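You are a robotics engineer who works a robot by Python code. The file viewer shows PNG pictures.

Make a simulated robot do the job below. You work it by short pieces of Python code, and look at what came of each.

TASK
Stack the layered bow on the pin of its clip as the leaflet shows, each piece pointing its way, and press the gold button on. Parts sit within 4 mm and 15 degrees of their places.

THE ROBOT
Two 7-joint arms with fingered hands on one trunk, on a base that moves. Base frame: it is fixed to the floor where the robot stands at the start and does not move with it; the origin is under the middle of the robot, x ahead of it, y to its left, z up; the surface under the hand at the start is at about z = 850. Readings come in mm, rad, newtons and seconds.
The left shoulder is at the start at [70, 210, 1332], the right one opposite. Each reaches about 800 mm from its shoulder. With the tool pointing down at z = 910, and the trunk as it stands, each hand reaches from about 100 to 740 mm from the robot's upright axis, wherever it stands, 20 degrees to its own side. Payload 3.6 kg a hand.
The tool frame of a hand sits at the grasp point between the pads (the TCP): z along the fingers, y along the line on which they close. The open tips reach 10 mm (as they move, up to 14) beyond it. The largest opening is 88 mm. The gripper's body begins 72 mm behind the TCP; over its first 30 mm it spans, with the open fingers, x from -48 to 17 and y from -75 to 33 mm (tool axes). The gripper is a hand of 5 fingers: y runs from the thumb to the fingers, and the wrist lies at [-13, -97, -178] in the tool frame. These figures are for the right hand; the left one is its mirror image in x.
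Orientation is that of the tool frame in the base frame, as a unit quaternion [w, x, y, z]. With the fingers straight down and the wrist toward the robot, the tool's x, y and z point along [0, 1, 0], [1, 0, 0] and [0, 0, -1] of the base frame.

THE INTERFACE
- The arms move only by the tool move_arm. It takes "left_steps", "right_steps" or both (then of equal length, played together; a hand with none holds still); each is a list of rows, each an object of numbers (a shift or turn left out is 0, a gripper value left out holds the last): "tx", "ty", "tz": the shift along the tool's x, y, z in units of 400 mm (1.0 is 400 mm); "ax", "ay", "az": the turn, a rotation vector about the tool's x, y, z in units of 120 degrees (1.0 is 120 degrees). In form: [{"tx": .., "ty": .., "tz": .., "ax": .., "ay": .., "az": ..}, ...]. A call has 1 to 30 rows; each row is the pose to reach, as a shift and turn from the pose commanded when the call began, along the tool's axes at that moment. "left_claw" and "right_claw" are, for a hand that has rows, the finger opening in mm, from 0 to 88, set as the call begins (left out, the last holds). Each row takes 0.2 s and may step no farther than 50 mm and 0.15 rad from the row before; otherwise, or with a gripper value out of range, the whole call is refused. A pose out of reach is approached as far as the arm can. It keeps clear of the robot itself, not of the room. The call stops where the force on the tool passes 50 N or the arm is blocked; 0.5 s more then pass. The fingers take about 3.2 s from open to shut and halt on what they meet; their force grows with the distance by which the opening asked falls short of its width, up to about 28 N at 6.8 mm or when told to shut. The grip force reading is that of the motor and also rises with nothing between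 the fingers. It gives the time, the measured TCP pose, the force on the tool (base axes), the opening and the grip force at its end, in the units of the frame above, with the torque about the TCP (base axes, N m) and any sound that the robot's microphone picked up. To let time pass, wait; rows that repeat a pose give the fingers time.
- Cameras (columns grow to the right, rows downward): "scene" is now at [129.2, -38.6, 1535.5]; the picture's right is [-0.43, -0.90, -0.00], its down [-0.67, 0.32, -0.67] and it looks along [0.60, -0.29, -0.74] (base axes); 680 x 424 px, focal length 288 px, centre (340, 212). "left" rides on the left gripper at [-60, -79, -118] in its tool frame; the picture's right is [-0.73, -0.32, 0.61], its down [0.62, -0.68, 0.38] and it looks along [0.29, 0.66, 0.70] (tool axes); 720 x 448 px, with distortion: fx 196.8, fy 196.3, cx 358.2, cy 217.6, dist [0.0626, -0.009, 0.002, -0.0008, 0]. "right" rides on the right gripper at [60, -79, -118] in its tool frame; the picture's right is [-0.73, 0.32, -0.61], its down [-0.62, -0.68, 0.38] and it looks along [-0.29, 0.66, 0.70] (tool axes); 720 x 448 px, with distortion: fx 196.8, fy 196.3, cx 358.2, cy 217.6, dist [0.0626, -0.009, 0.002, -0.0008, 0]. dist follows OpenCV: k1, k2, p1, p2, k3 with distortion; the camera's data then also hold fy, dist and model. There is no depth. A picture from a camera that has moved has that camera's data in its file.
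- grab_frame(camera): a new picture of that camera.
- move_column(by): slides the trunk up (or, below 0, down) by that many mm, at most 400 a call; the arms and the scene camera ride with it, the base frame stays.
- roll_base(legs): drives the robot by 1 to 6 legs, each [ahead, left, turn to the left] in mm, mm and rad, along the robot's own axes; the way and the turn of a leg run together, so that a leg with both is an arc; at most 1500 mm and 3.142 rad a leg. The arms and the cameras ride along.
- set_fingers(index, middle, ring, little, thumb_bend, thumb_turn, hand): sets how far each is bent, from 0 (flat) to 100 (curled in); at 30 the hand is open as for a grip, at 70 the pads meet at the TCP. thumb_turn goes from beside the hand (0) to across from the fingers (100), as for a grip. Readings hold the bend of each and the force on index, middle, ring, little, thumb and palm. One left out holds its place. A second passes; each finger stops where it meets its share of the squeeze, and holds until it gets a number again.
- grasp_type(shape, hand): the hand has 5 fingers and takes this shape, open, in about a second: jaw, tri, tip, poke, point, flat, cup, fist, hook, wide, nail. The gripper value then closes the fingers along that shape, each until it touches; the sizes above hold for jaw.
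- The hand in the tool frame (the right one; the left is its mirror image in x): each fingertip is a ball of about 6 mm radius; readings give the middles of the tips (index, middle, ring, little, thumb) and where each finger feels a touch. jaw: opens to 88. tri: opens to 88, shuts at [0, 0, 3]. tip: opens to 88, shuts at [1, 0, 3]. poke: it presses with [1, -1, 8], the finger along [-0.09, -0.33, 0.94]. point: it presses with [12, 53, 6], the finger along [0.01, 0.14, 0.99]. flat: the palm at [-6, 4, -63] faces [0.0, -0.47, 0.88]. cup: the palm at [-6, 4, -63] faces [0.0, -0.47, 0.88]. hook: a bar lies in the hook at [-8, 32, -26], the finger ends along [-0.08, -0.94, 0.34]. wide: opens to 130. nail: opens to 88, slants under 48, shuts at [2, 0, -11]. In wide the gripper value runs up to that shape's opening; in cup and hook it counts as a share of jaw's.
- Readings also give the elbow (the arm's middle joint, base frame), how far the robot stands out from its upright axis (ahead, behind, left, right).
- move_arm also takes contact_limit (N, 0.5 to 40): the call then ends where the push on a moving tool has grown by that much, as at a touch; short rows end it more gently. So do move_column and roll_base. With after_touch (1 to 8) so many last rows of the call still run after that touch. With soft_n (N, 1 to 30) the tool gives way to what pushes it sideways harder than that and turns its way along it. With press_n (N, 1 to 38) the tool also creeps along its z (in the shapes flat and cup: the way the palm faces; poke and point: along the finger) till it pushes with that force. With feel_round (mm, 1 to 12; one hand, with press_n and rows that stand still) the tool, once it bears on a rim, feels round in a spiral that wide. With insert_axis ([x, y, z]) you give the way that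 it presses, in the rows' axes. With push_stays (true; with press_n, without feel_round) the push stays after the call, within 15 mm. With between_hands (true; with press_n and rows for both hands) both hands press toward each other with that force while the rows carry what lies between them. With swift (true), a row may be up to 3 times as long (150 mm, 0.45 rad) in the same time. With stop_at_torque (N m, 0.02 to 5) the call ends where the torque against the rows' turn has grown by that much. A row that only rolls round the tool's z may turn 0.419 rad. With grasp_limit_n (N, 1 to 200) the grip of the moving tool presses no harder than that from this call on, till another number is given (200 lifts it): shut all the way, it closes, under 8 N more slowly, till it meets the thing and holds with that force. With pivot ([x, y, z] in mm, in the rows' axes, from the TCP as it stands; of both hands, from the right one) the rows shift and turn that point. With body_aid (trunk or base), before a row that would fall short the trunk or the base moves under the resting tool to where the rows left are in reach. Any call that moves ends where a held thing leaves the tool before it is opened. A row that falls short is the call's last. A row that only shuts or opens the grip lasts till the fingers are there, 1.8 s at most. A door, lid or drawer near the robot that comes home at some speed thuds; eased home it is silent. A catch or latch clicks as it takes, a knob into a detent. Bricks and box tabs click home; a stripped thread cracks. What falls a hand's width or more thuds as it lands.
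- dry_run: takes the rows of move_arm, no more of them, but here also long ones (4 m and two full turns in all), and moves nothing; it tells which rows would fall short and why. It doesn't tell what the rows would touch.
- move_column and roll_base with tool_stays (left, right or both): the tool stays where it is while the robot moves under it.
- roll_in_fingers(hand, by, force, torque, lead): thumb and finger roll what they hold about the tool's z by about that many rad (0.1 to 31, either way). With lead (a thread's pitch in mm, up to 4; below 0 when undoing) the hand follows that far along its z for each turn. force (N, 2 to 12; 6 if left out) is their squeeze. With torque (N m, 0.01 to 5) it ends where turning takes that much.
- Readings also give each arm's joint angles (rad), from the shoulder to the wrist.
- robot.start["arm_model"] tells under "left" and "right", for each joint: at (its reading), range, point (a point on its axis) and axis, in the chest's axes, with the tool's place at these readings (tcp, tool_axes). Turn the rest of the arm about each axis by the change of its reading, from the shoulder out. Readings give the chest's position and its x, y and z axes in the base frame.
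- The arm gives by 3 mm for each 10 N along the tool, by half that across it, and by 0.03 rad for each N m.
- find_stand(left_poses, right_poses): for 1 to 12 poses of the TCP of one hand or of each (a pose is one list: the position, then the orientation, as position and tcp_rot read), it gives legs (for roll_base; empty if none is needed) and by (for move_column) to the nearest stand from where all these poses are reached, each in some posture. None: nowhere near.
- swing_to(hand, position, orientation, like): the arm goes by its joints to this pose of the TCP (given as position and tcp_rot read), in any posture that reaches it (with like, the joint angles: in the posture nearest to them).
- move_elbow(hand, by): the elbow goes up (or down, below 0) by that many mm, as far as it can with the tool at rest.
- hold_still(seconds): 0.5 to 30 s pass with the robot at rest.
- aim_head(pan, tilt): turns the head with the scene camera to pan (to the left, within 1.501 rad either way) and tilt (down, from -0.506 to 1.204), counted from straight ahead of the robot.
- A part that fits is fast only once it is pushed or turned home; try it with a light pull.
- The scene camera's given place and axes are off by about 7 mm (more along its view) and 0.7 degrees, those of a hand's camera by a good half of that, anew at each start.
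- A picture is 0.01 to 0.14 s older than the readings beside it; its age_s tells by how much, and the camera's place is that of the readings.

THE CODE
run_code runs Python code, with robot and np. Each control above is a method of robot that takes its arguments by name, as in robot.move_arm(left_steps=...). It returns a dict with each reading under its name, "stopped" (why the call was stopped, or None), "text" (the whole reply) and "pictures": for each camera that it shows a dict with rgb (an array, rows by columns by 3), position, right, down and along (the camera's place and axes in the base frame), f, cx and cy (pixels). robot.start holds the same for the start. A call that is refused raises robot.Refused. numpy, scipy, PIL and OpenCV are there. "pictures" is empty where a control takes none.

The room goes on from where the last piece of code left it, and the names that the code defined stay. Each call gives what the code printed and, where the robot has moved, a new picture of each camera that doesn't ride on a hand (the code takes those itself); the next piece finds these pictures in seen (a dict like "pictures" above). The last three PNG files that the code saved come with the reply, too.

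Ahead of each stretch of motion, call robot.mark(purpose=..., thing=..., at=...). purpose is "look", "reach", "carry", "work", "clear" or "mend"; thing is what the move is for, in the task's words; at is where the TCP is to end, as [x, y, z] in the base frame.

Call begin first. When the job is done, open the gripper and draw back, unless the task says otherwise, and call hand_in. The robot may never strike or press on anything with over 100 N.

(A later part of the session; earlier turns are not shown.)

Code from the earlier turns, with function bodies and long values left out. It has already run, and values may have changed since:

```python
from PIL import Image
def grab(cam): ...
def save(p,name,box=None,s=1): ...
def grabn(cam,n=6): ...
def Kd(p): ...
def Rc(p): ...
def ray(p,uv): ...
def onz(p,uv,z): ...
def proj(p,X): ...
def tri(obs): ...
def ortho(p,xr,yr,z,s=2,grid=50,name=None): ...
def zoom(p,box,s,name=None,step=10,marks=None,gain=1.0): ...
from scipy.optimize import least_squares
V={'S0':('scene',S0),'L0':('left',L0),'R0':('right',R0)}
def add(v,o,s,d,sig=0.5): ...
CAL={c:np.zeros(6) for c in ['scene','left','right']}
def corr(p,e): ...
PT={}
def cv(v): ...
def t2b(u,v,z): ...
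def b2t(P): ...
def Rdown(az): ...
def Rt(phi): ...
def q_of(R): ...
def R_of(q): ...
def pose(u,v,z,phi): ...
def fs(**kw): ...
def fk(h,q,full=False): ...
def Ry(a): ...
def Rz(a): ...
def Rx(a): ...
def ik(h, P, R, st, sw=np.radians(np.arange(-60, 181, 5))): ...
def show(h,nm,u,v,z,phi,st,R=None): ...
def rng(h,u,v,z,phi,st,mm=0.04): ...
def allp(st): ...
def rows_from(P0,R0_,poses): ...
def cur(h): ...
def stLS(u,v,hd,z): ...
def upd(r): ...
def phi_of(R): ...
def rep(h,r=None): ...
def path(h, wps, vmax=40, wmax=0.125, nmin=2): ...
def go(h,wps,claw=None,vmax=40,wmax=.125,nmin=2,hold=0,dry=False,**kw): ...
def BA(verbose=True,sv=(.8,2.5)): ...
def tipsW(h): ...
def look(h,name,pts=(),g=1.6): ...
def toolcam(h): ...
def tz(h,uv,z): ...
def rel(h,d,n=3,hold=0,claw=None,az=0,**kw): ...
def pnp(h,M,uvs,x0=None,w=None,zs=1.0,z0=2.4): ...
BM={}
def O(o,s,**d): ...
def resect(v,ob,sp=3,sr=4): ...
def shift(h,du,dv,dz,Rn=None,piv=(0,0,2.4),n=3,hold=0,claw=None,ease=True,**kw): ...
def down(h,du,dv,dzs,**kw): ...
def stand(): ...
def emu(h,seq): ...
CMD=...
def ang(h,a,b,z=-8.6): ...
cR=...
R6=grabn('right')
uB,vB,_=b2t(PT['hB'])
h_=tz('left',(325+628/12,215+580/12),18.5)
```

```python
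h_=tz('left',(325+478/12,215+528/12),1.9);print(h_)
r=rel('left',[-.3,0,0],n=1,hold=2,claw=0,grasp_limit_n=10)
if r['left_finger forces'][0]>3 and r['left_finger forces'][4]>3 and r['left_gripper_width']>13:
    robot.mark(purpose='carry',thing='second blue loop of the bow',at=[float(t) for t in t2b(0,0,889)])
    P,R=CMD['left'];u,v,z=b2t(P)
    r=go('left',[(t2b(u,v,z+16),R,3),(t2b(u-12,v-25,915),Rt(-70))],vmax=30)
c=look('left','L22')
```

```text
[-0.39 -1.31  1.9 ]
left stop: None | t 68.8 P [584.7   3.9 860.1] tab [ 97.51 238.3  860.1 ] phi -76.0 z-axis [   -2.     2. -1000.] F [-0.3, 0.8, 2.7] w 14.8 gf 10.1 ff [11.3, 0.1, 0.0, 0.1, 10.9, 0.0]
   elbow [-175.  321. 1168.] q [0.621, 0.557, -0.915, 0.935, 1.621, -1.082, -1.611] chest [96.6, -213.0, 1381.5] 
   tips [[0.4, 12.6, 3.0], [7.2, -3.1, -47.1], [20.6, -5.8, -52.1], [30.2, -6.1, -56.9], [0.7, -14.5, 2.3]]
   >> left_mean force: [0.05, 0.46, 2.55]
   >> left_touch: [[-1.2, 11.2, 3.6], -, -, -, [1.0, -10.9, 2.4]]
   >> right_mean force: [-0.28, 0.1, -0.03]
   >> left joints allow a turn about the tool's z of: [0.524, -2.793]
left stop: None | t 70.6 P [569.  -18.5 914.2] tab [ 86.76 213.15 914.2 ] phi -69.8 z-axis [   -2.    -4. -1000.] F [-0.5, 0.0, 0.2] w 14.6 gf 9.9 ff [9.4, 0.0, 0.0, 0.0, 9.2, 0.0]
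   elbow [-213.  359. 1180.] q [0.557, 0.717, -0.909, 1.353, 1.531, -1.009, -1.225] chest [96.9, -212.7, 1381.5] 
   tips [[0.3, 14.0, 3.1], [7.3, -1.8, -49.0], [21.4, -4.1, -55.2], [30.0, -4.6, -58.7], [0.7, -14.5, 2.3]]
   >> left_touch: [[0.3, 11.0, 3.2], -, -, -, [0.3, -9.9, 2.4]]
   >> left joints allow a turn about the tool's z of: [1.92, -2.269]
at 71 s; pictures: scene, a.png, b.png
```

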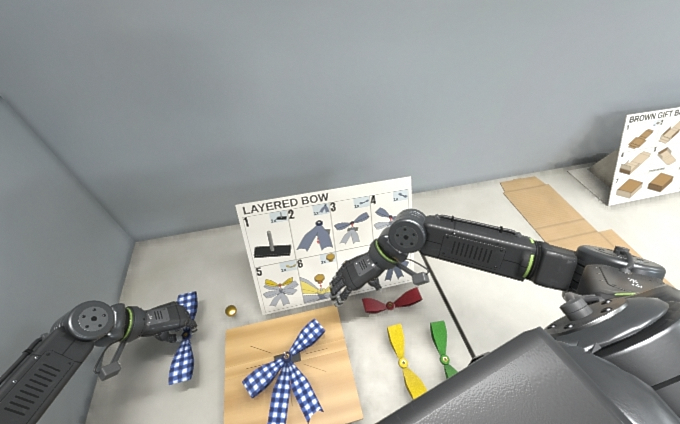

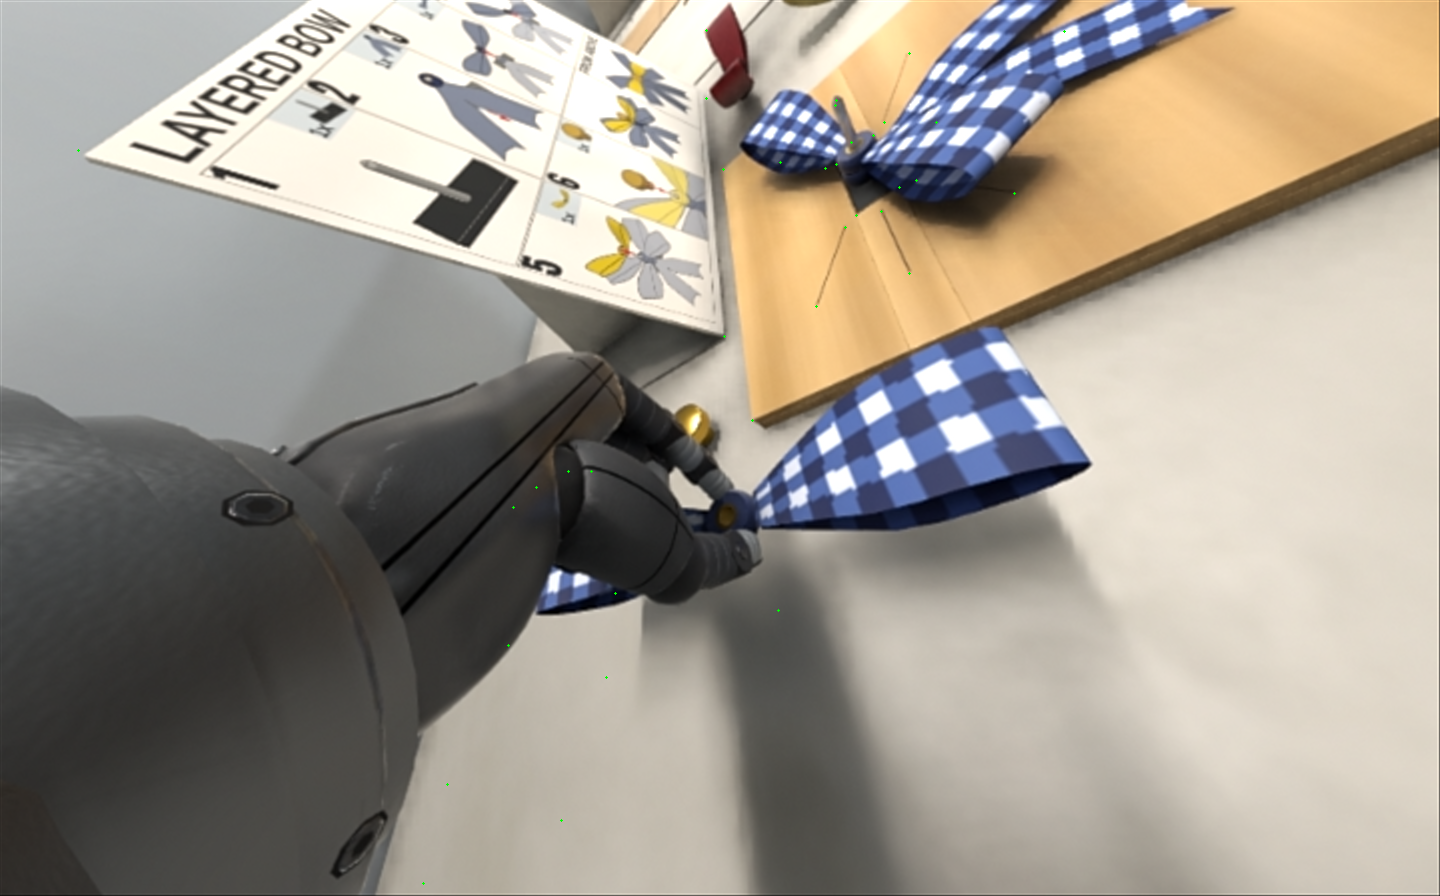

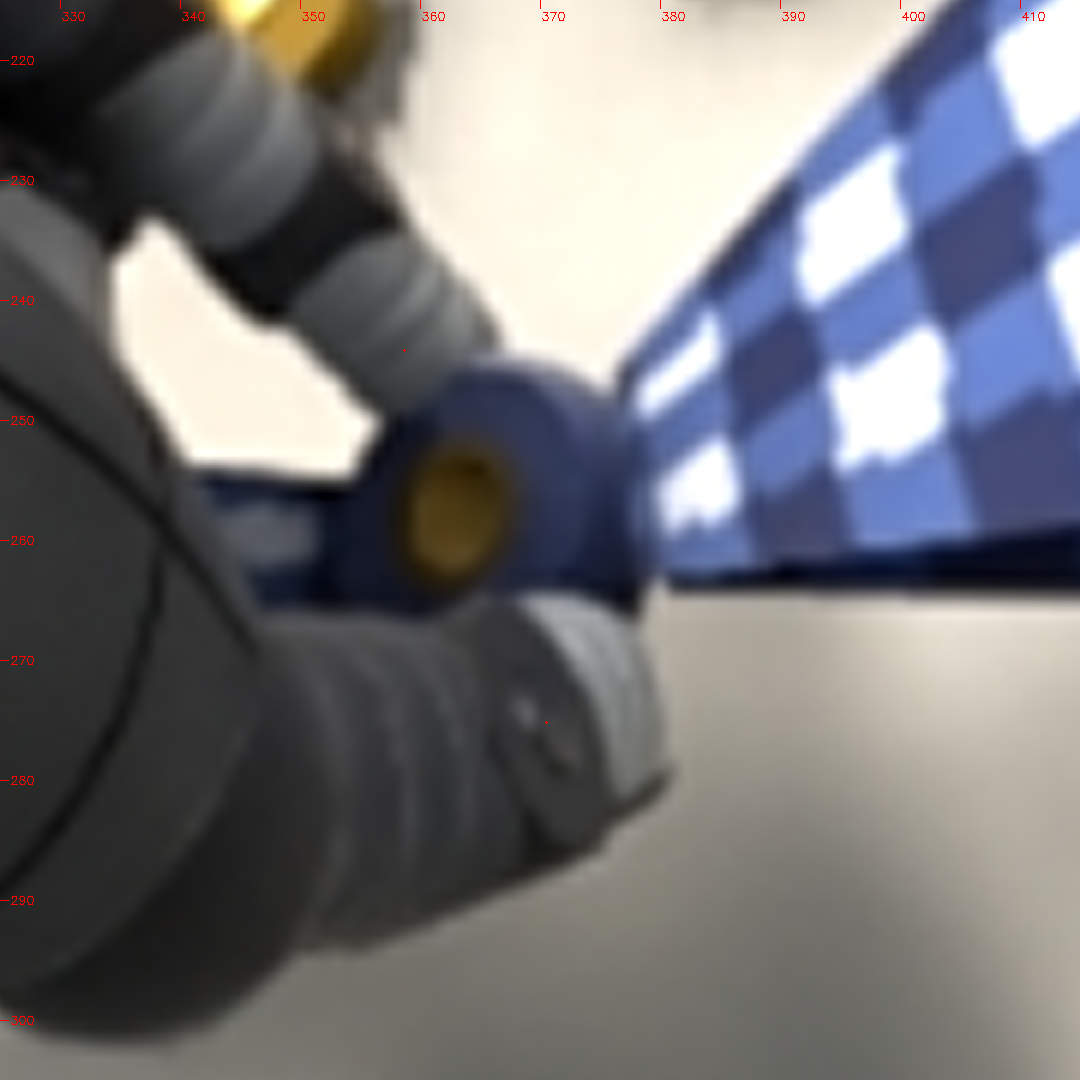

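```python
a0=ang('left',(1091,435),(536,636));a1=ang('left',(1091,463),(536,614));print(a0,a1)
hb=tz('left',(325+457/12,215+517/12),2.0);print(hb)
Rg=Rt(-30-a1);Pg=t2b(0,0,925)-Rg@hb
CMD['left']=(cur('left')[0]*.5+CMD['left'][0]*.5,CMD['left'][1])
r=go('left',[(t2b(55,110,935),Rt(-42)),(Pg,Rg)],vmax=34)
c=look('left','L23',[t2b(0,0,910)])
zoom(V['L23'][1],(335,170,555,360),6,'a.png',10,gain=1.1);
R7=grabn('right');V['R7']=('right',R7);zoom(R7,(265,110,395,230),10,'c.png',10,gain=1.2);
```

```text
[-92.46 -45.    -8.6 ] [103.39   5.14  -8.6 ] 202.1619243240369 [  5.47 -19.93  -8.6 ]
[-88.12 -49.61  -8.6 ] [103.29  14.75  -8.6 ] 201.9479530185216 [  7.58 -17.43  -8.6 ]
-14.359187946741995 -18.586116006478424
[0.73 0.34 2.  ]
left stop: None | t 73.3 P [ 438.2 -211.2  926.8] tab [ -1.49  -2.38 926.8 ] phi -11.5 z-axis [   -4.     2. -1000.] F [-0.5, -1.3, -0.8] w 14.6 gf 10.1 ff [9.3, 0.0, 0.1, 0.1, 9.3, 0.1]
   elbow [-315.  223. 1087.] q [-0.009, 0.319, -0.894, 2.002, -0.141, -1.187, 0.572] chest [97.2, -214.5, 1381.7] 
   tips [[-0.8, 13.3, 3.0], [7.3, -1.8, -49.0], [21.4, -4.1, -55.2], [30.0, -4.6, -58.7], [0.7, -14.5, 2.3]]
   >> left_touch: [[0.3, 10.3, 2.9], -, -, -, [1.4, -9.7, 2.6]]
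   >> left joints allow a turn about the tool's z of: [4.363, -0.698]
at 73 s; pictures: scene, b.png, a.png, c.png
```

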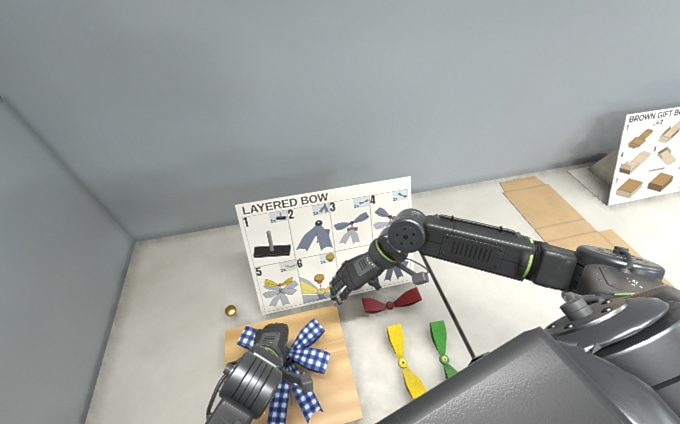

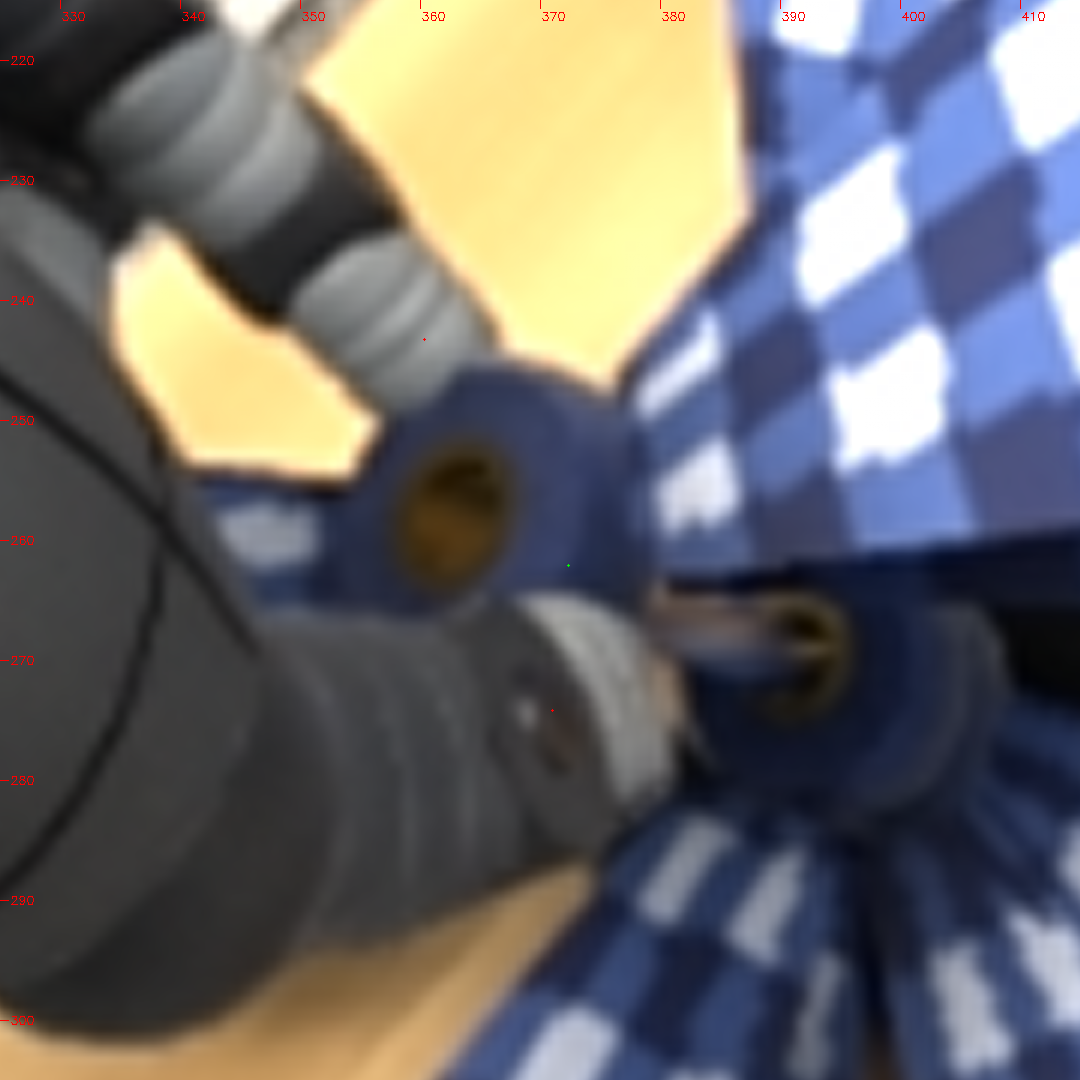

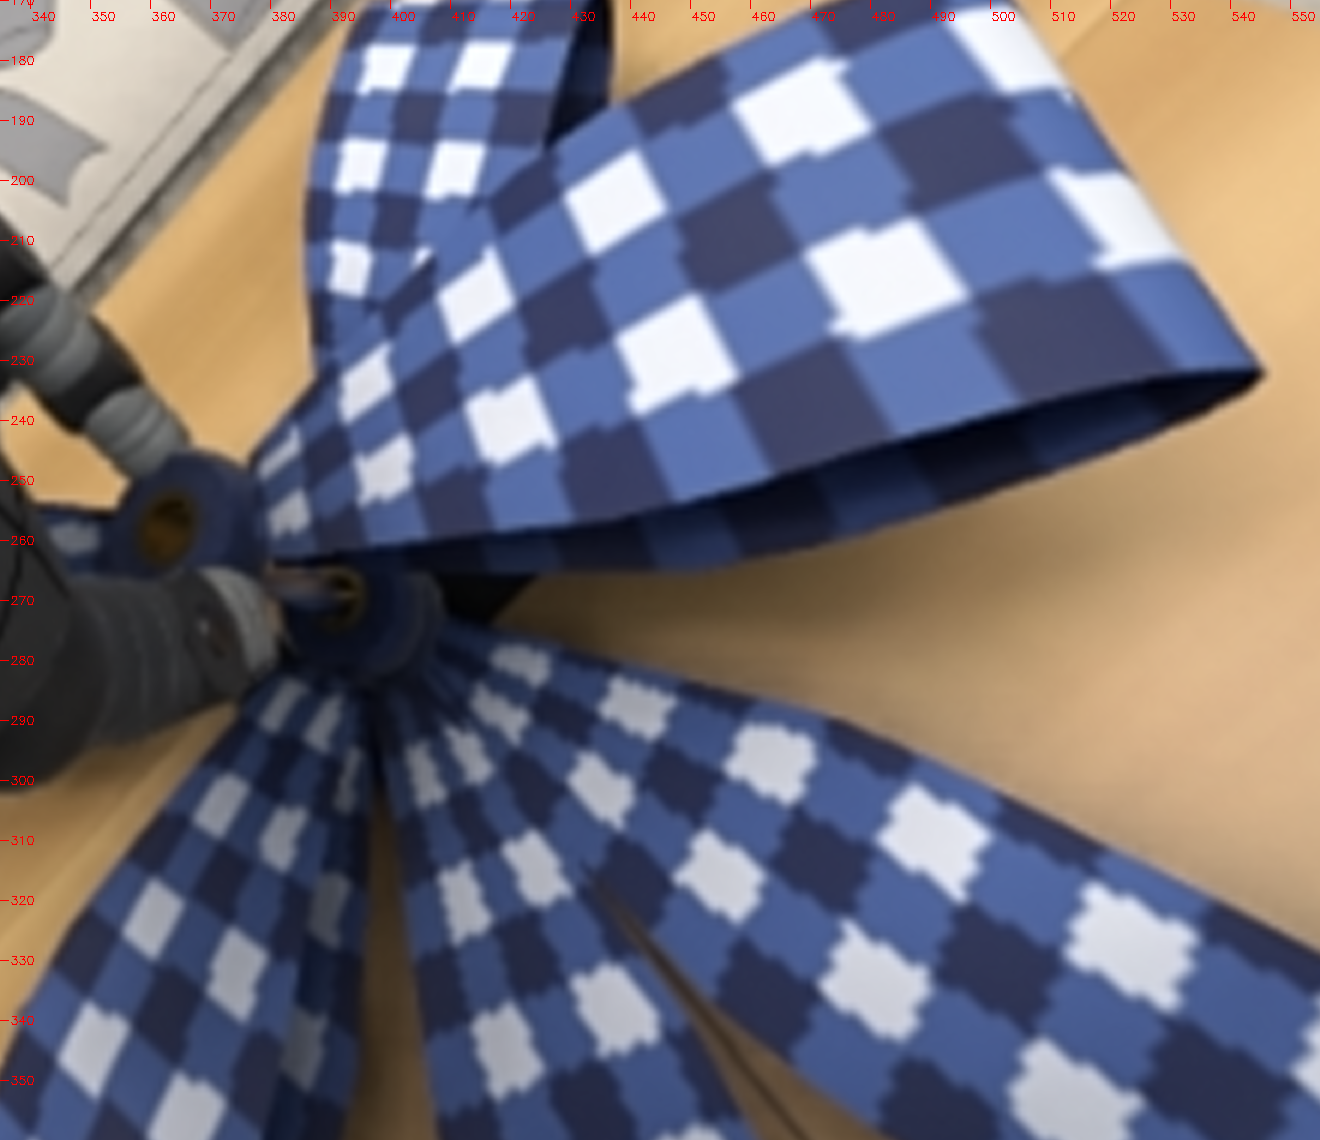

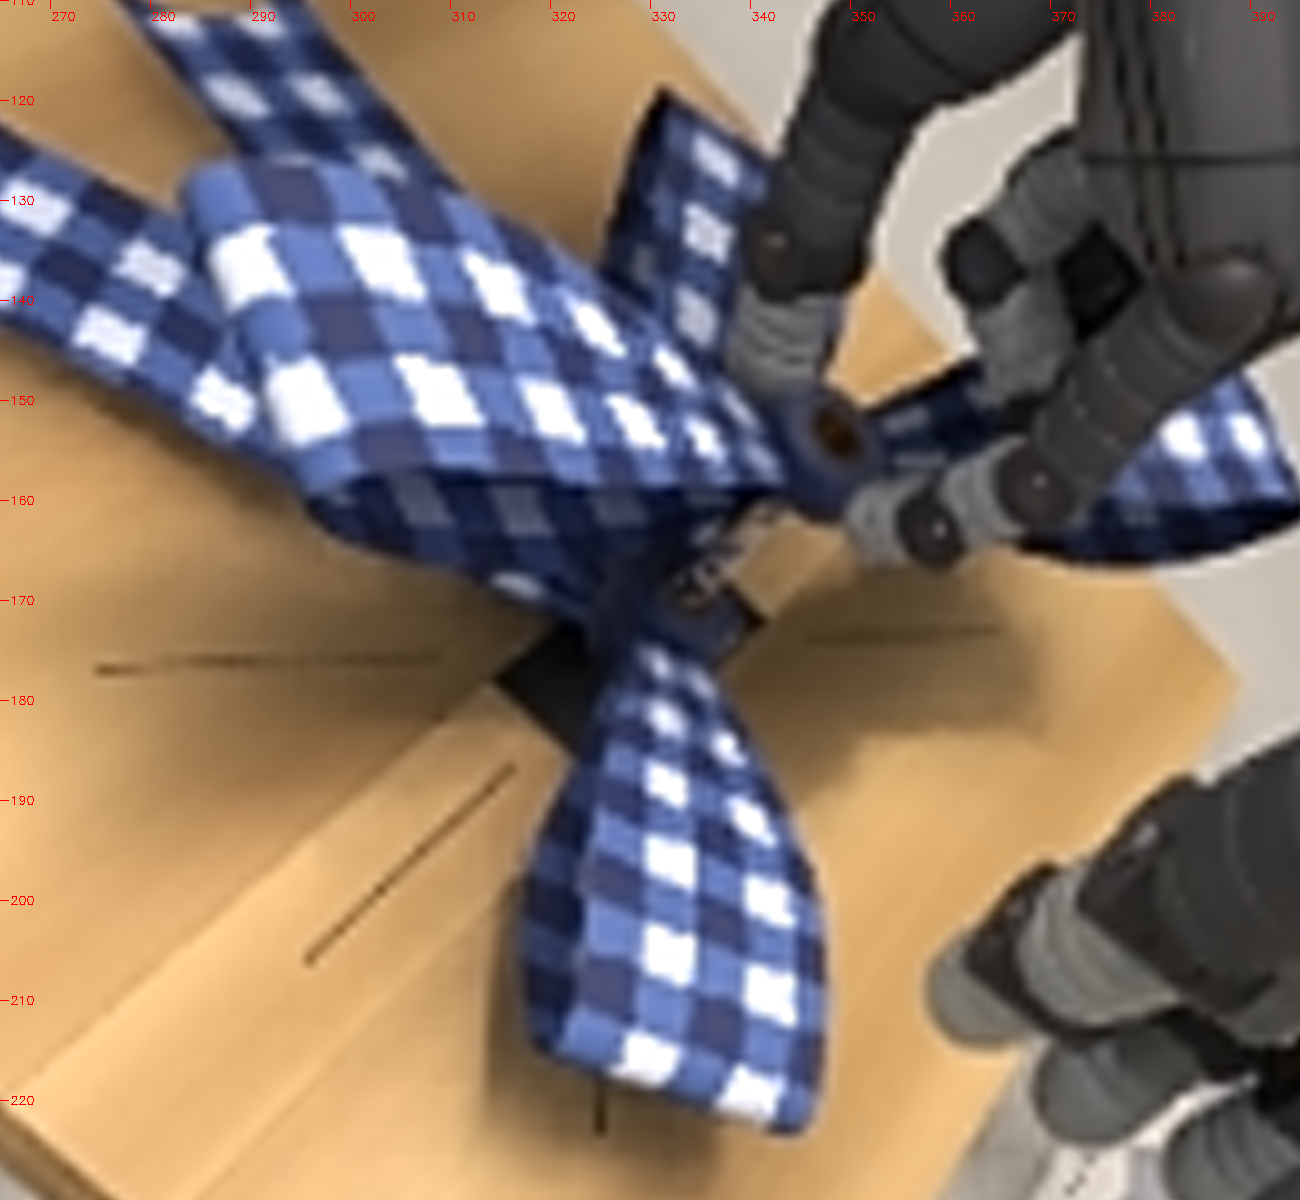

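```python
c19=resect('L19',{**O((0,0),2,o0=(1016,459),i0=(878,513),i330=(886,561),o330=(1066,597),o270=(889,817),cNR=(869,546),bFR=(995,248)),**O((325,215),12,i150=(528,613))})
X2,e=tri([(c19,(325+822/12,215+638/12)),(cR,(265+689/10,110+592/10))]);print('hub2',b2t(X2),e)
BM['h2']=X2
def solve_hub(v,hl,anch,other,ho,dist):
    c0=corr(V[v][1],CAL[V[v][0]]);X=np.array([BM[k] for k in anch]);U=np.array(list(anch.values()))
    def hubp(e): c=corr(c0,e[:6]);return c['position']+(dist+e[6])*ray(c,hl)
    s=least_squares(lambda e:np.r_[((proj(corr(c0,e[:6]),X)-U)/.4).ravel(),(proj(other,hubp(e))-ho)/.3,e[:3]/3,e[3:6]/3.5,e[6]/.8],np.zeros(7))
    print('res',s.fun.round(1));return b2t(hubp(s.x))
hl=np.array([325+455/12,215+517/12]);hr=np.array([265+838/10,110+437/10])
print(solve_hub('L23',hl,O((325,215),12,h2=(793,657)),cR,hr,154.0))
zoom(V['L23'][1],(0,0,720,448),2,'a.png',0,gain=1.2,marks=[proj(cv('L23'),BM[k]) for k in BM]);
```

```text
L19 shift [-0.04  0.42  1.11  0.97 -1.36 -2.01] res {'o0': (0.1, 0.1), 'i0': (0.2, 0.0), 'i330': (0.2, -0.1), 'o330': (0.2, 0.2), 'o270': (-0.3, -0.2), 'cNR': (0.2, 0.3), 'bFR': (-0.8, -0.1), 'i150': (-0.2, -0.2)}
hub2 [ -0.5   -1.57 880.85] [array([-0.2, -0.1]), array([-0.1, -0. ])]
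res [ 0.  -0.  -0.  -0.1  0.2 -0.3  0.3  0.1  0.  -0.   0.1]
[  0.01  -1.51 923.74]
at 73 s; pictures: a.png
```

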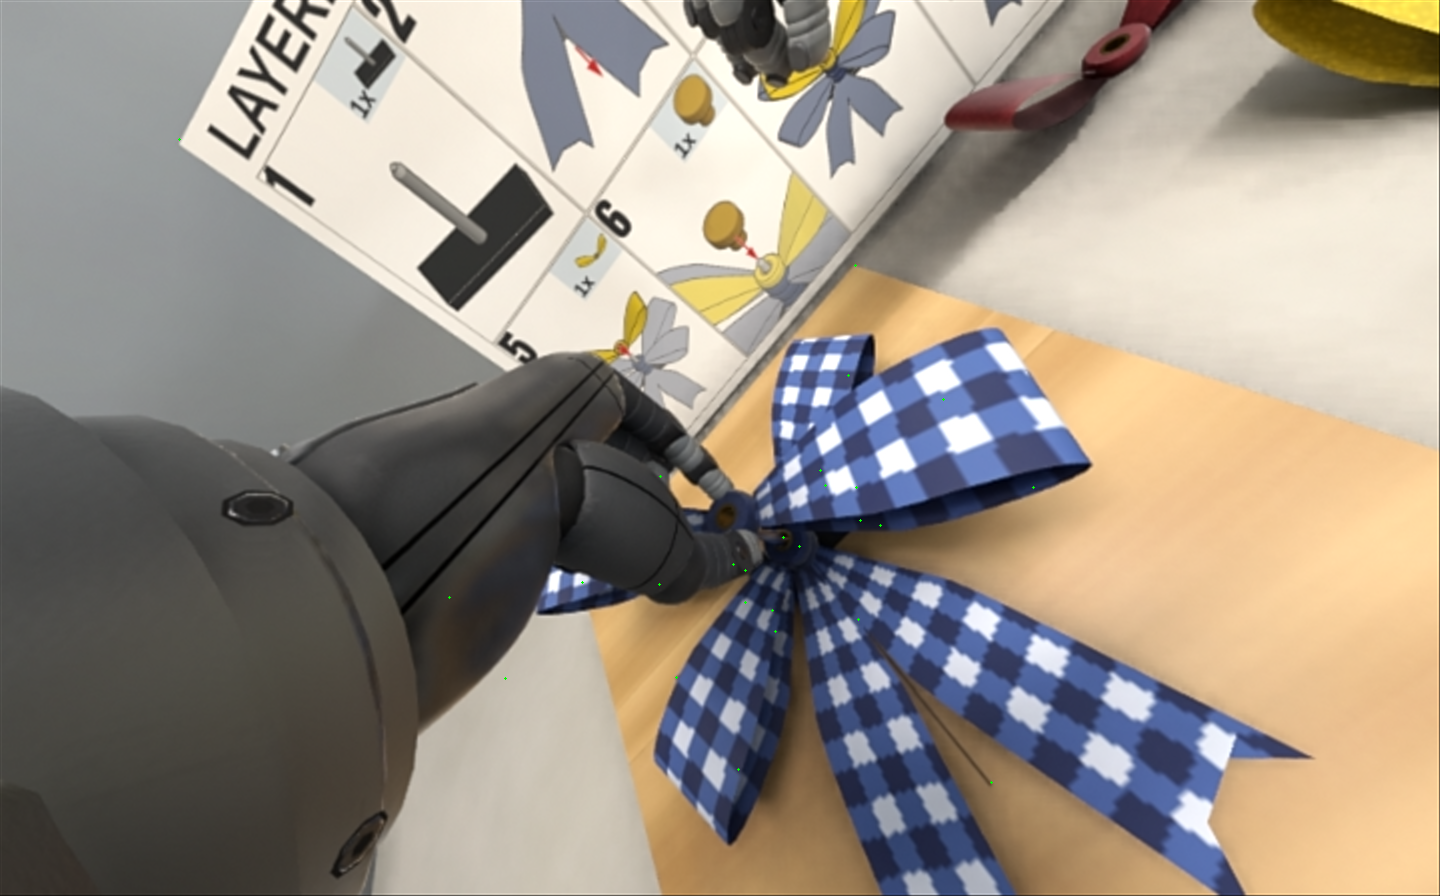

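```python
r=down('left',.3,1.5,[1,3,5,7,9,12,16,21,26,30,33,34.5],contact_limit=2.5)
c=look('left','L24');R6=grabn('right');zoom(R6,(265,110,395,230),10,'c.png',10,gain=1.2,marks=[proj(cR,t2b(0,0,888.5))]);
```

```text
left stop: None | t 76.1 P [ 439.4 -208.8  892.2] tab [ -0.81   0.21 892.2 ] phi -11.7 z-axis [   -2.     3. -1000.] F [0.0, 0.4, 0.2] w 14.6 gf 10.4 ff [9.4, 0.1, 0.0, 0.0, 9.5, 0.0]
   elbow [-315.  224. 1082.] q [-0.01, 0.323, -0.908, 1.885, -0.161, -1.072, 0.607] chest [97.5, -214.4, 1383.0] 
   tips [[-0.8, 13.3, 3.0], [7.3, -1.8, -49.0], [21.4, -4.1, -55.2], [30.0, -4.6, -58.7], [-0.1, -14.3, 3.0]]
   >> left_touch: [[0.2, 9.8, 2.7], -, -, -, [1.5, -10.3, 3.2]]
   >> left joints allow a turn about the tool's z of: [4.189, -0.873]
at 76 s; pictures: scene, a.png, b.png, c.png
```

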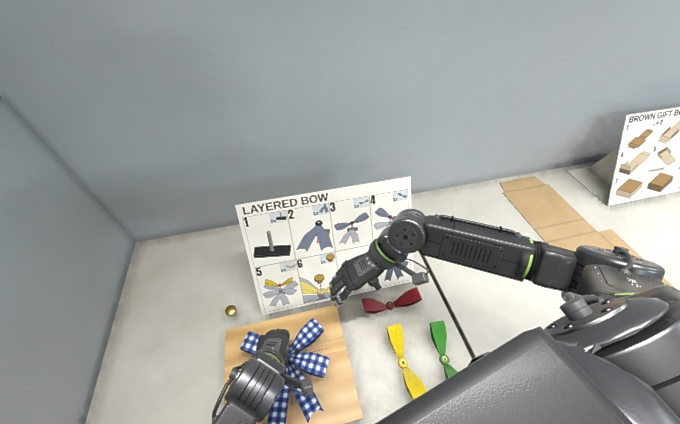

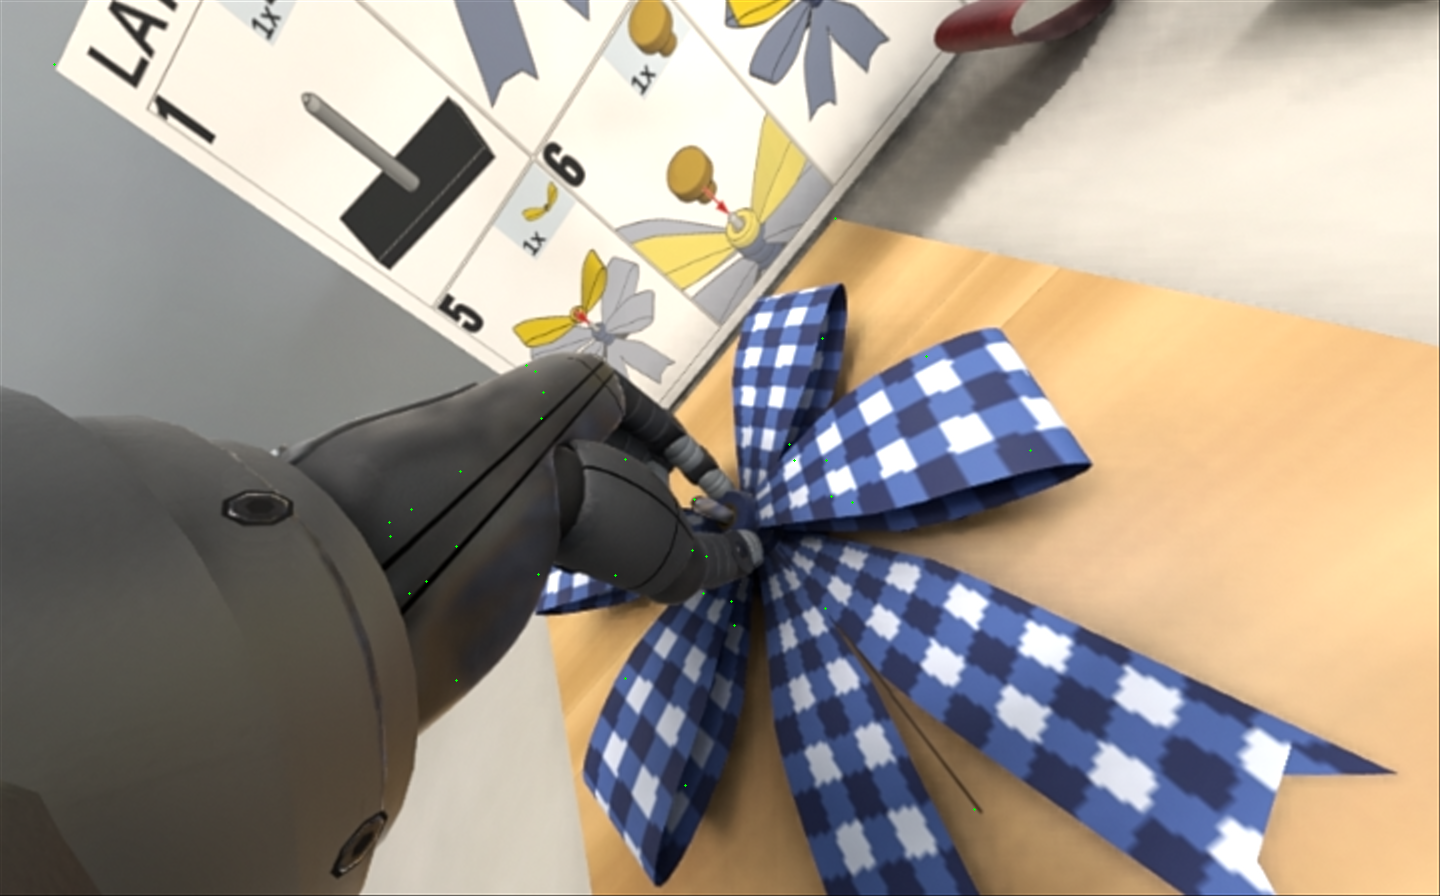

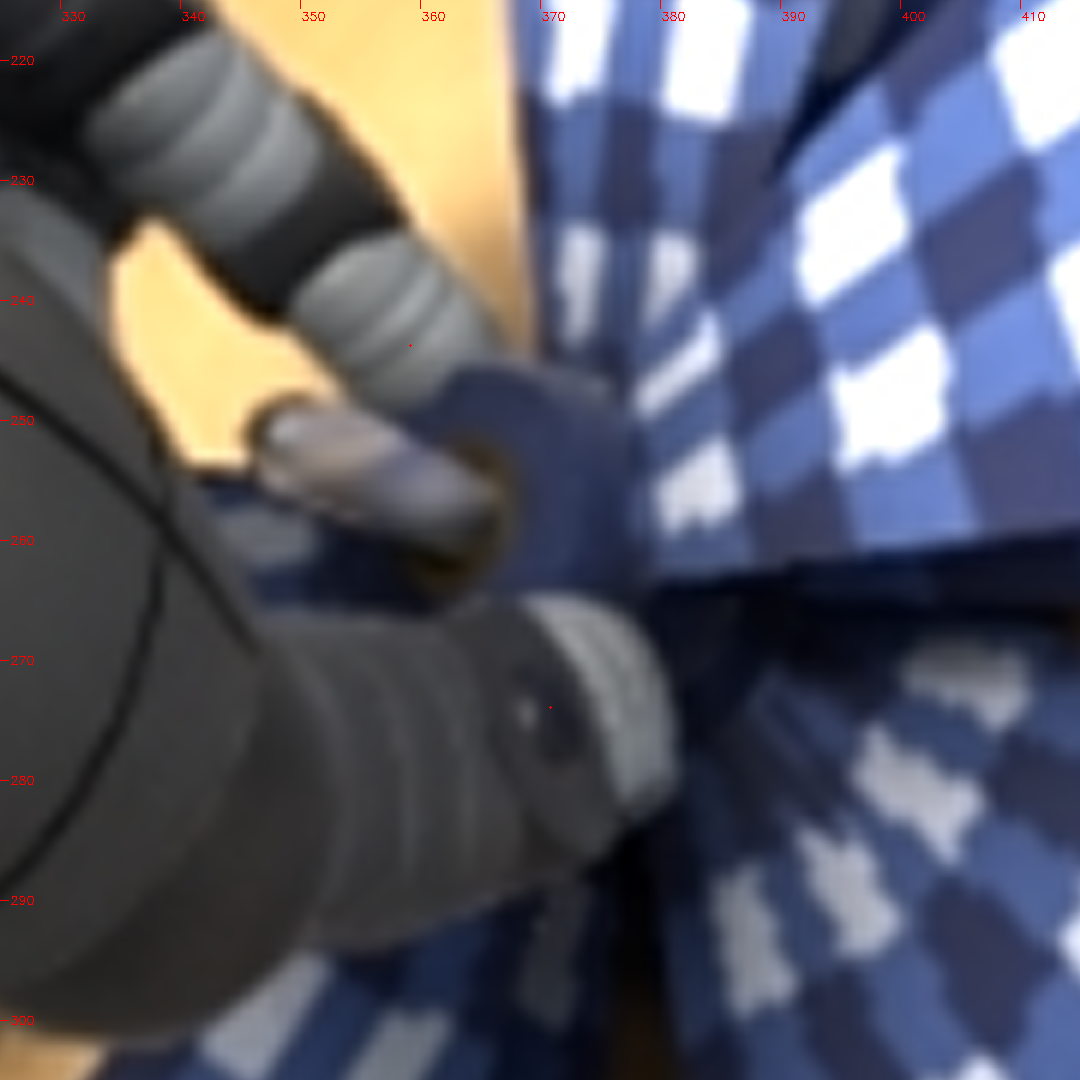

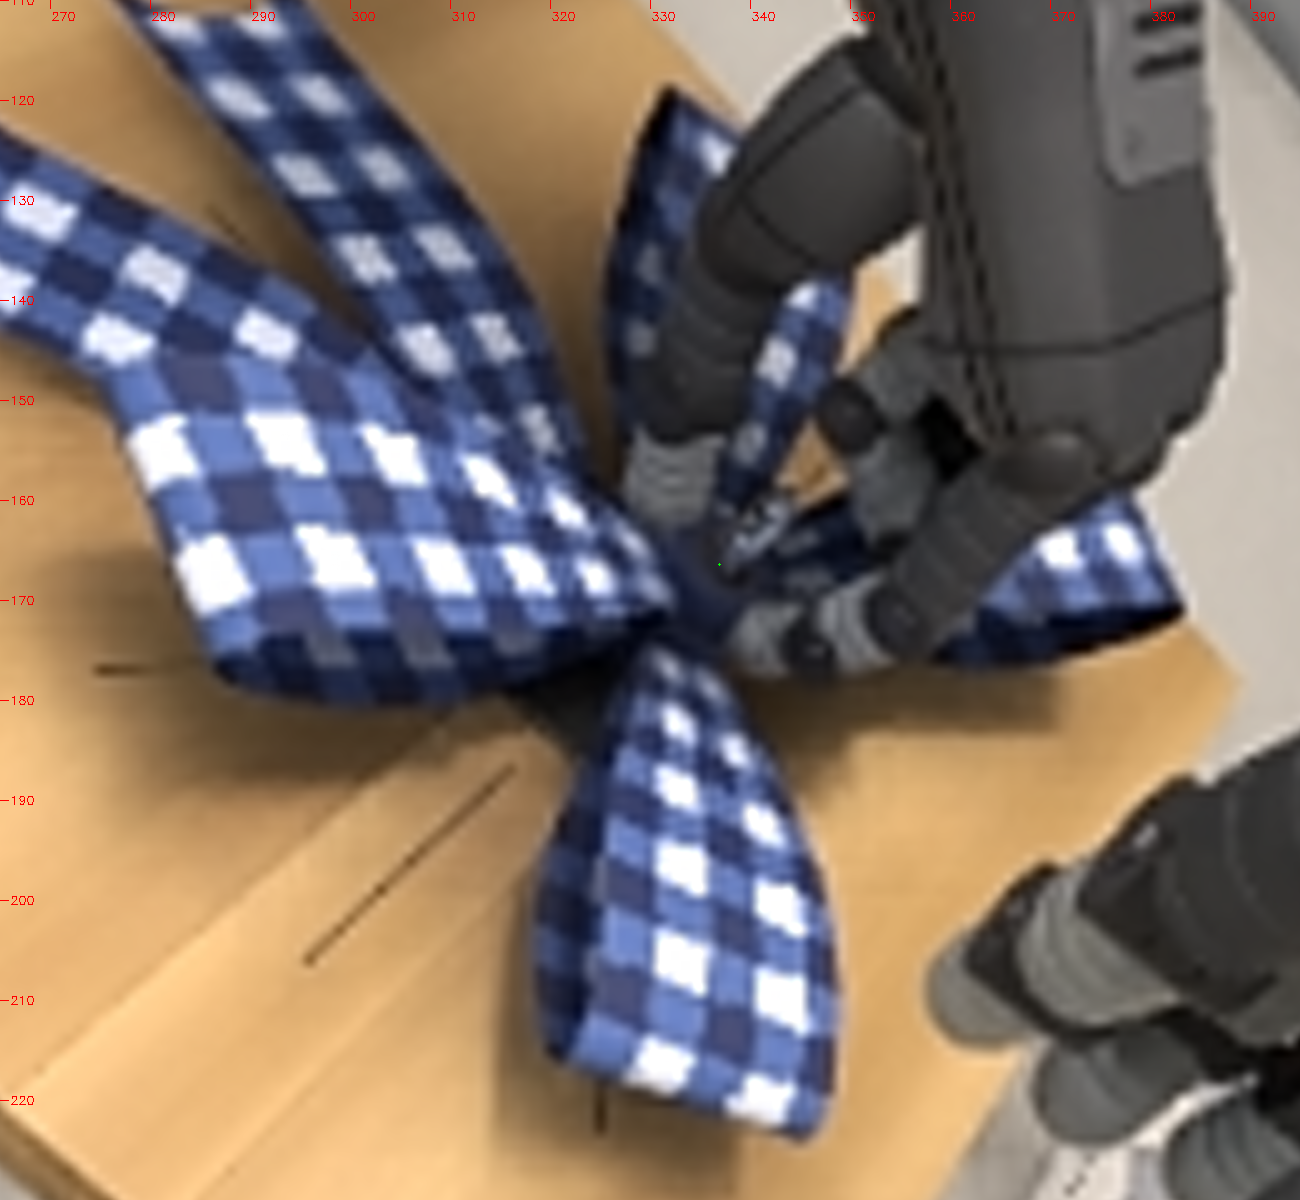

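```python
robot.mark(purpose='clear',thing='second blue loop of the bow',at=[float(t) for t in t2b(0,0,932)])
r=shift('left',0,0,0,n=1,claw=36)
r=shift('left',0,0,41,n=4)
c=look('left','L25')
ims=[]
for v in ['L0','L16','L20','L21','R0','L2']:
    c=cv(v);uv=proj(c,t2b(147,129,862));ims.append(zoom(V[v][1],(round(uv[0])-36,round(uv[1])-30,round(uv[0])+36,round(uv[1])+30),7,None,10,gain=1.2))
Image.fromarray(np.vstack([np.hstack(ims[:3]),np.hstack(ims[3:])])).save('c.png')
```

```text
left stop: None | t 78.0 P [ 439.6 -209.   892. ] tab [ -0.57   0.06 892.  ] phi -11.7 z-axis [   -2.     3. -1000.] F [-0.1, -0.6, -0.3] w 35.4 gf 0.0 ff [0.0, 0.0, 0.1, 0.0, 0.0, 0.0]
   elbow [-315.  224. 1082.] q [-0.01, 0.323, -0.908, 1.885, -0.162, -1.07, 0.607] chest [97.5, -214.5, 1383.0] 
   tips [[-0.2, 23.9, 3.8], [7.1, -3.1, -40.2], [21.6, -6.3, -46.8], [30.3, -5.8, -53.5], [0.0, -25.5, 3.4]]
   >> left_mean force: [-0.17, 0.11, 0.15]
   >> right_mean force: [-0.01, -0.01, -0.03]
   >> left joints allow a turn about the tool's z of: [4.189, -0.873]
left stop: None | t 79.3 P [ 439.6 -209.4  933. ] tab [ -0.49  -0.33 933.  ] phi -11.7 z-axis [   -2.     3. -1000.] F [-0.3, 0.2, 0.3] w 35.5 gf 0.0 ff [0.0, 0.1, 0.0, 0.0, 0.1, 0.1]
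   elbow [-311.  224. 1085.] q [0.0, 0.326, -0.895, 2.019, -0.133, -1.204, 0.574] chest [97.5, -214.5, 1383.0] 
   tips [[-0.2, 23.9, 3.8], [7.1, -3.1, -40.2], [20.9, -6.3, -46.4], [31.3, -7.0, -52.5], [0.0, -25.5, 3.4]]
   >> left joints allow a turn about the tool's z of: [4.363, -0.698]
at 79 s; pictures: scene, a.png, b.png, c.png
```

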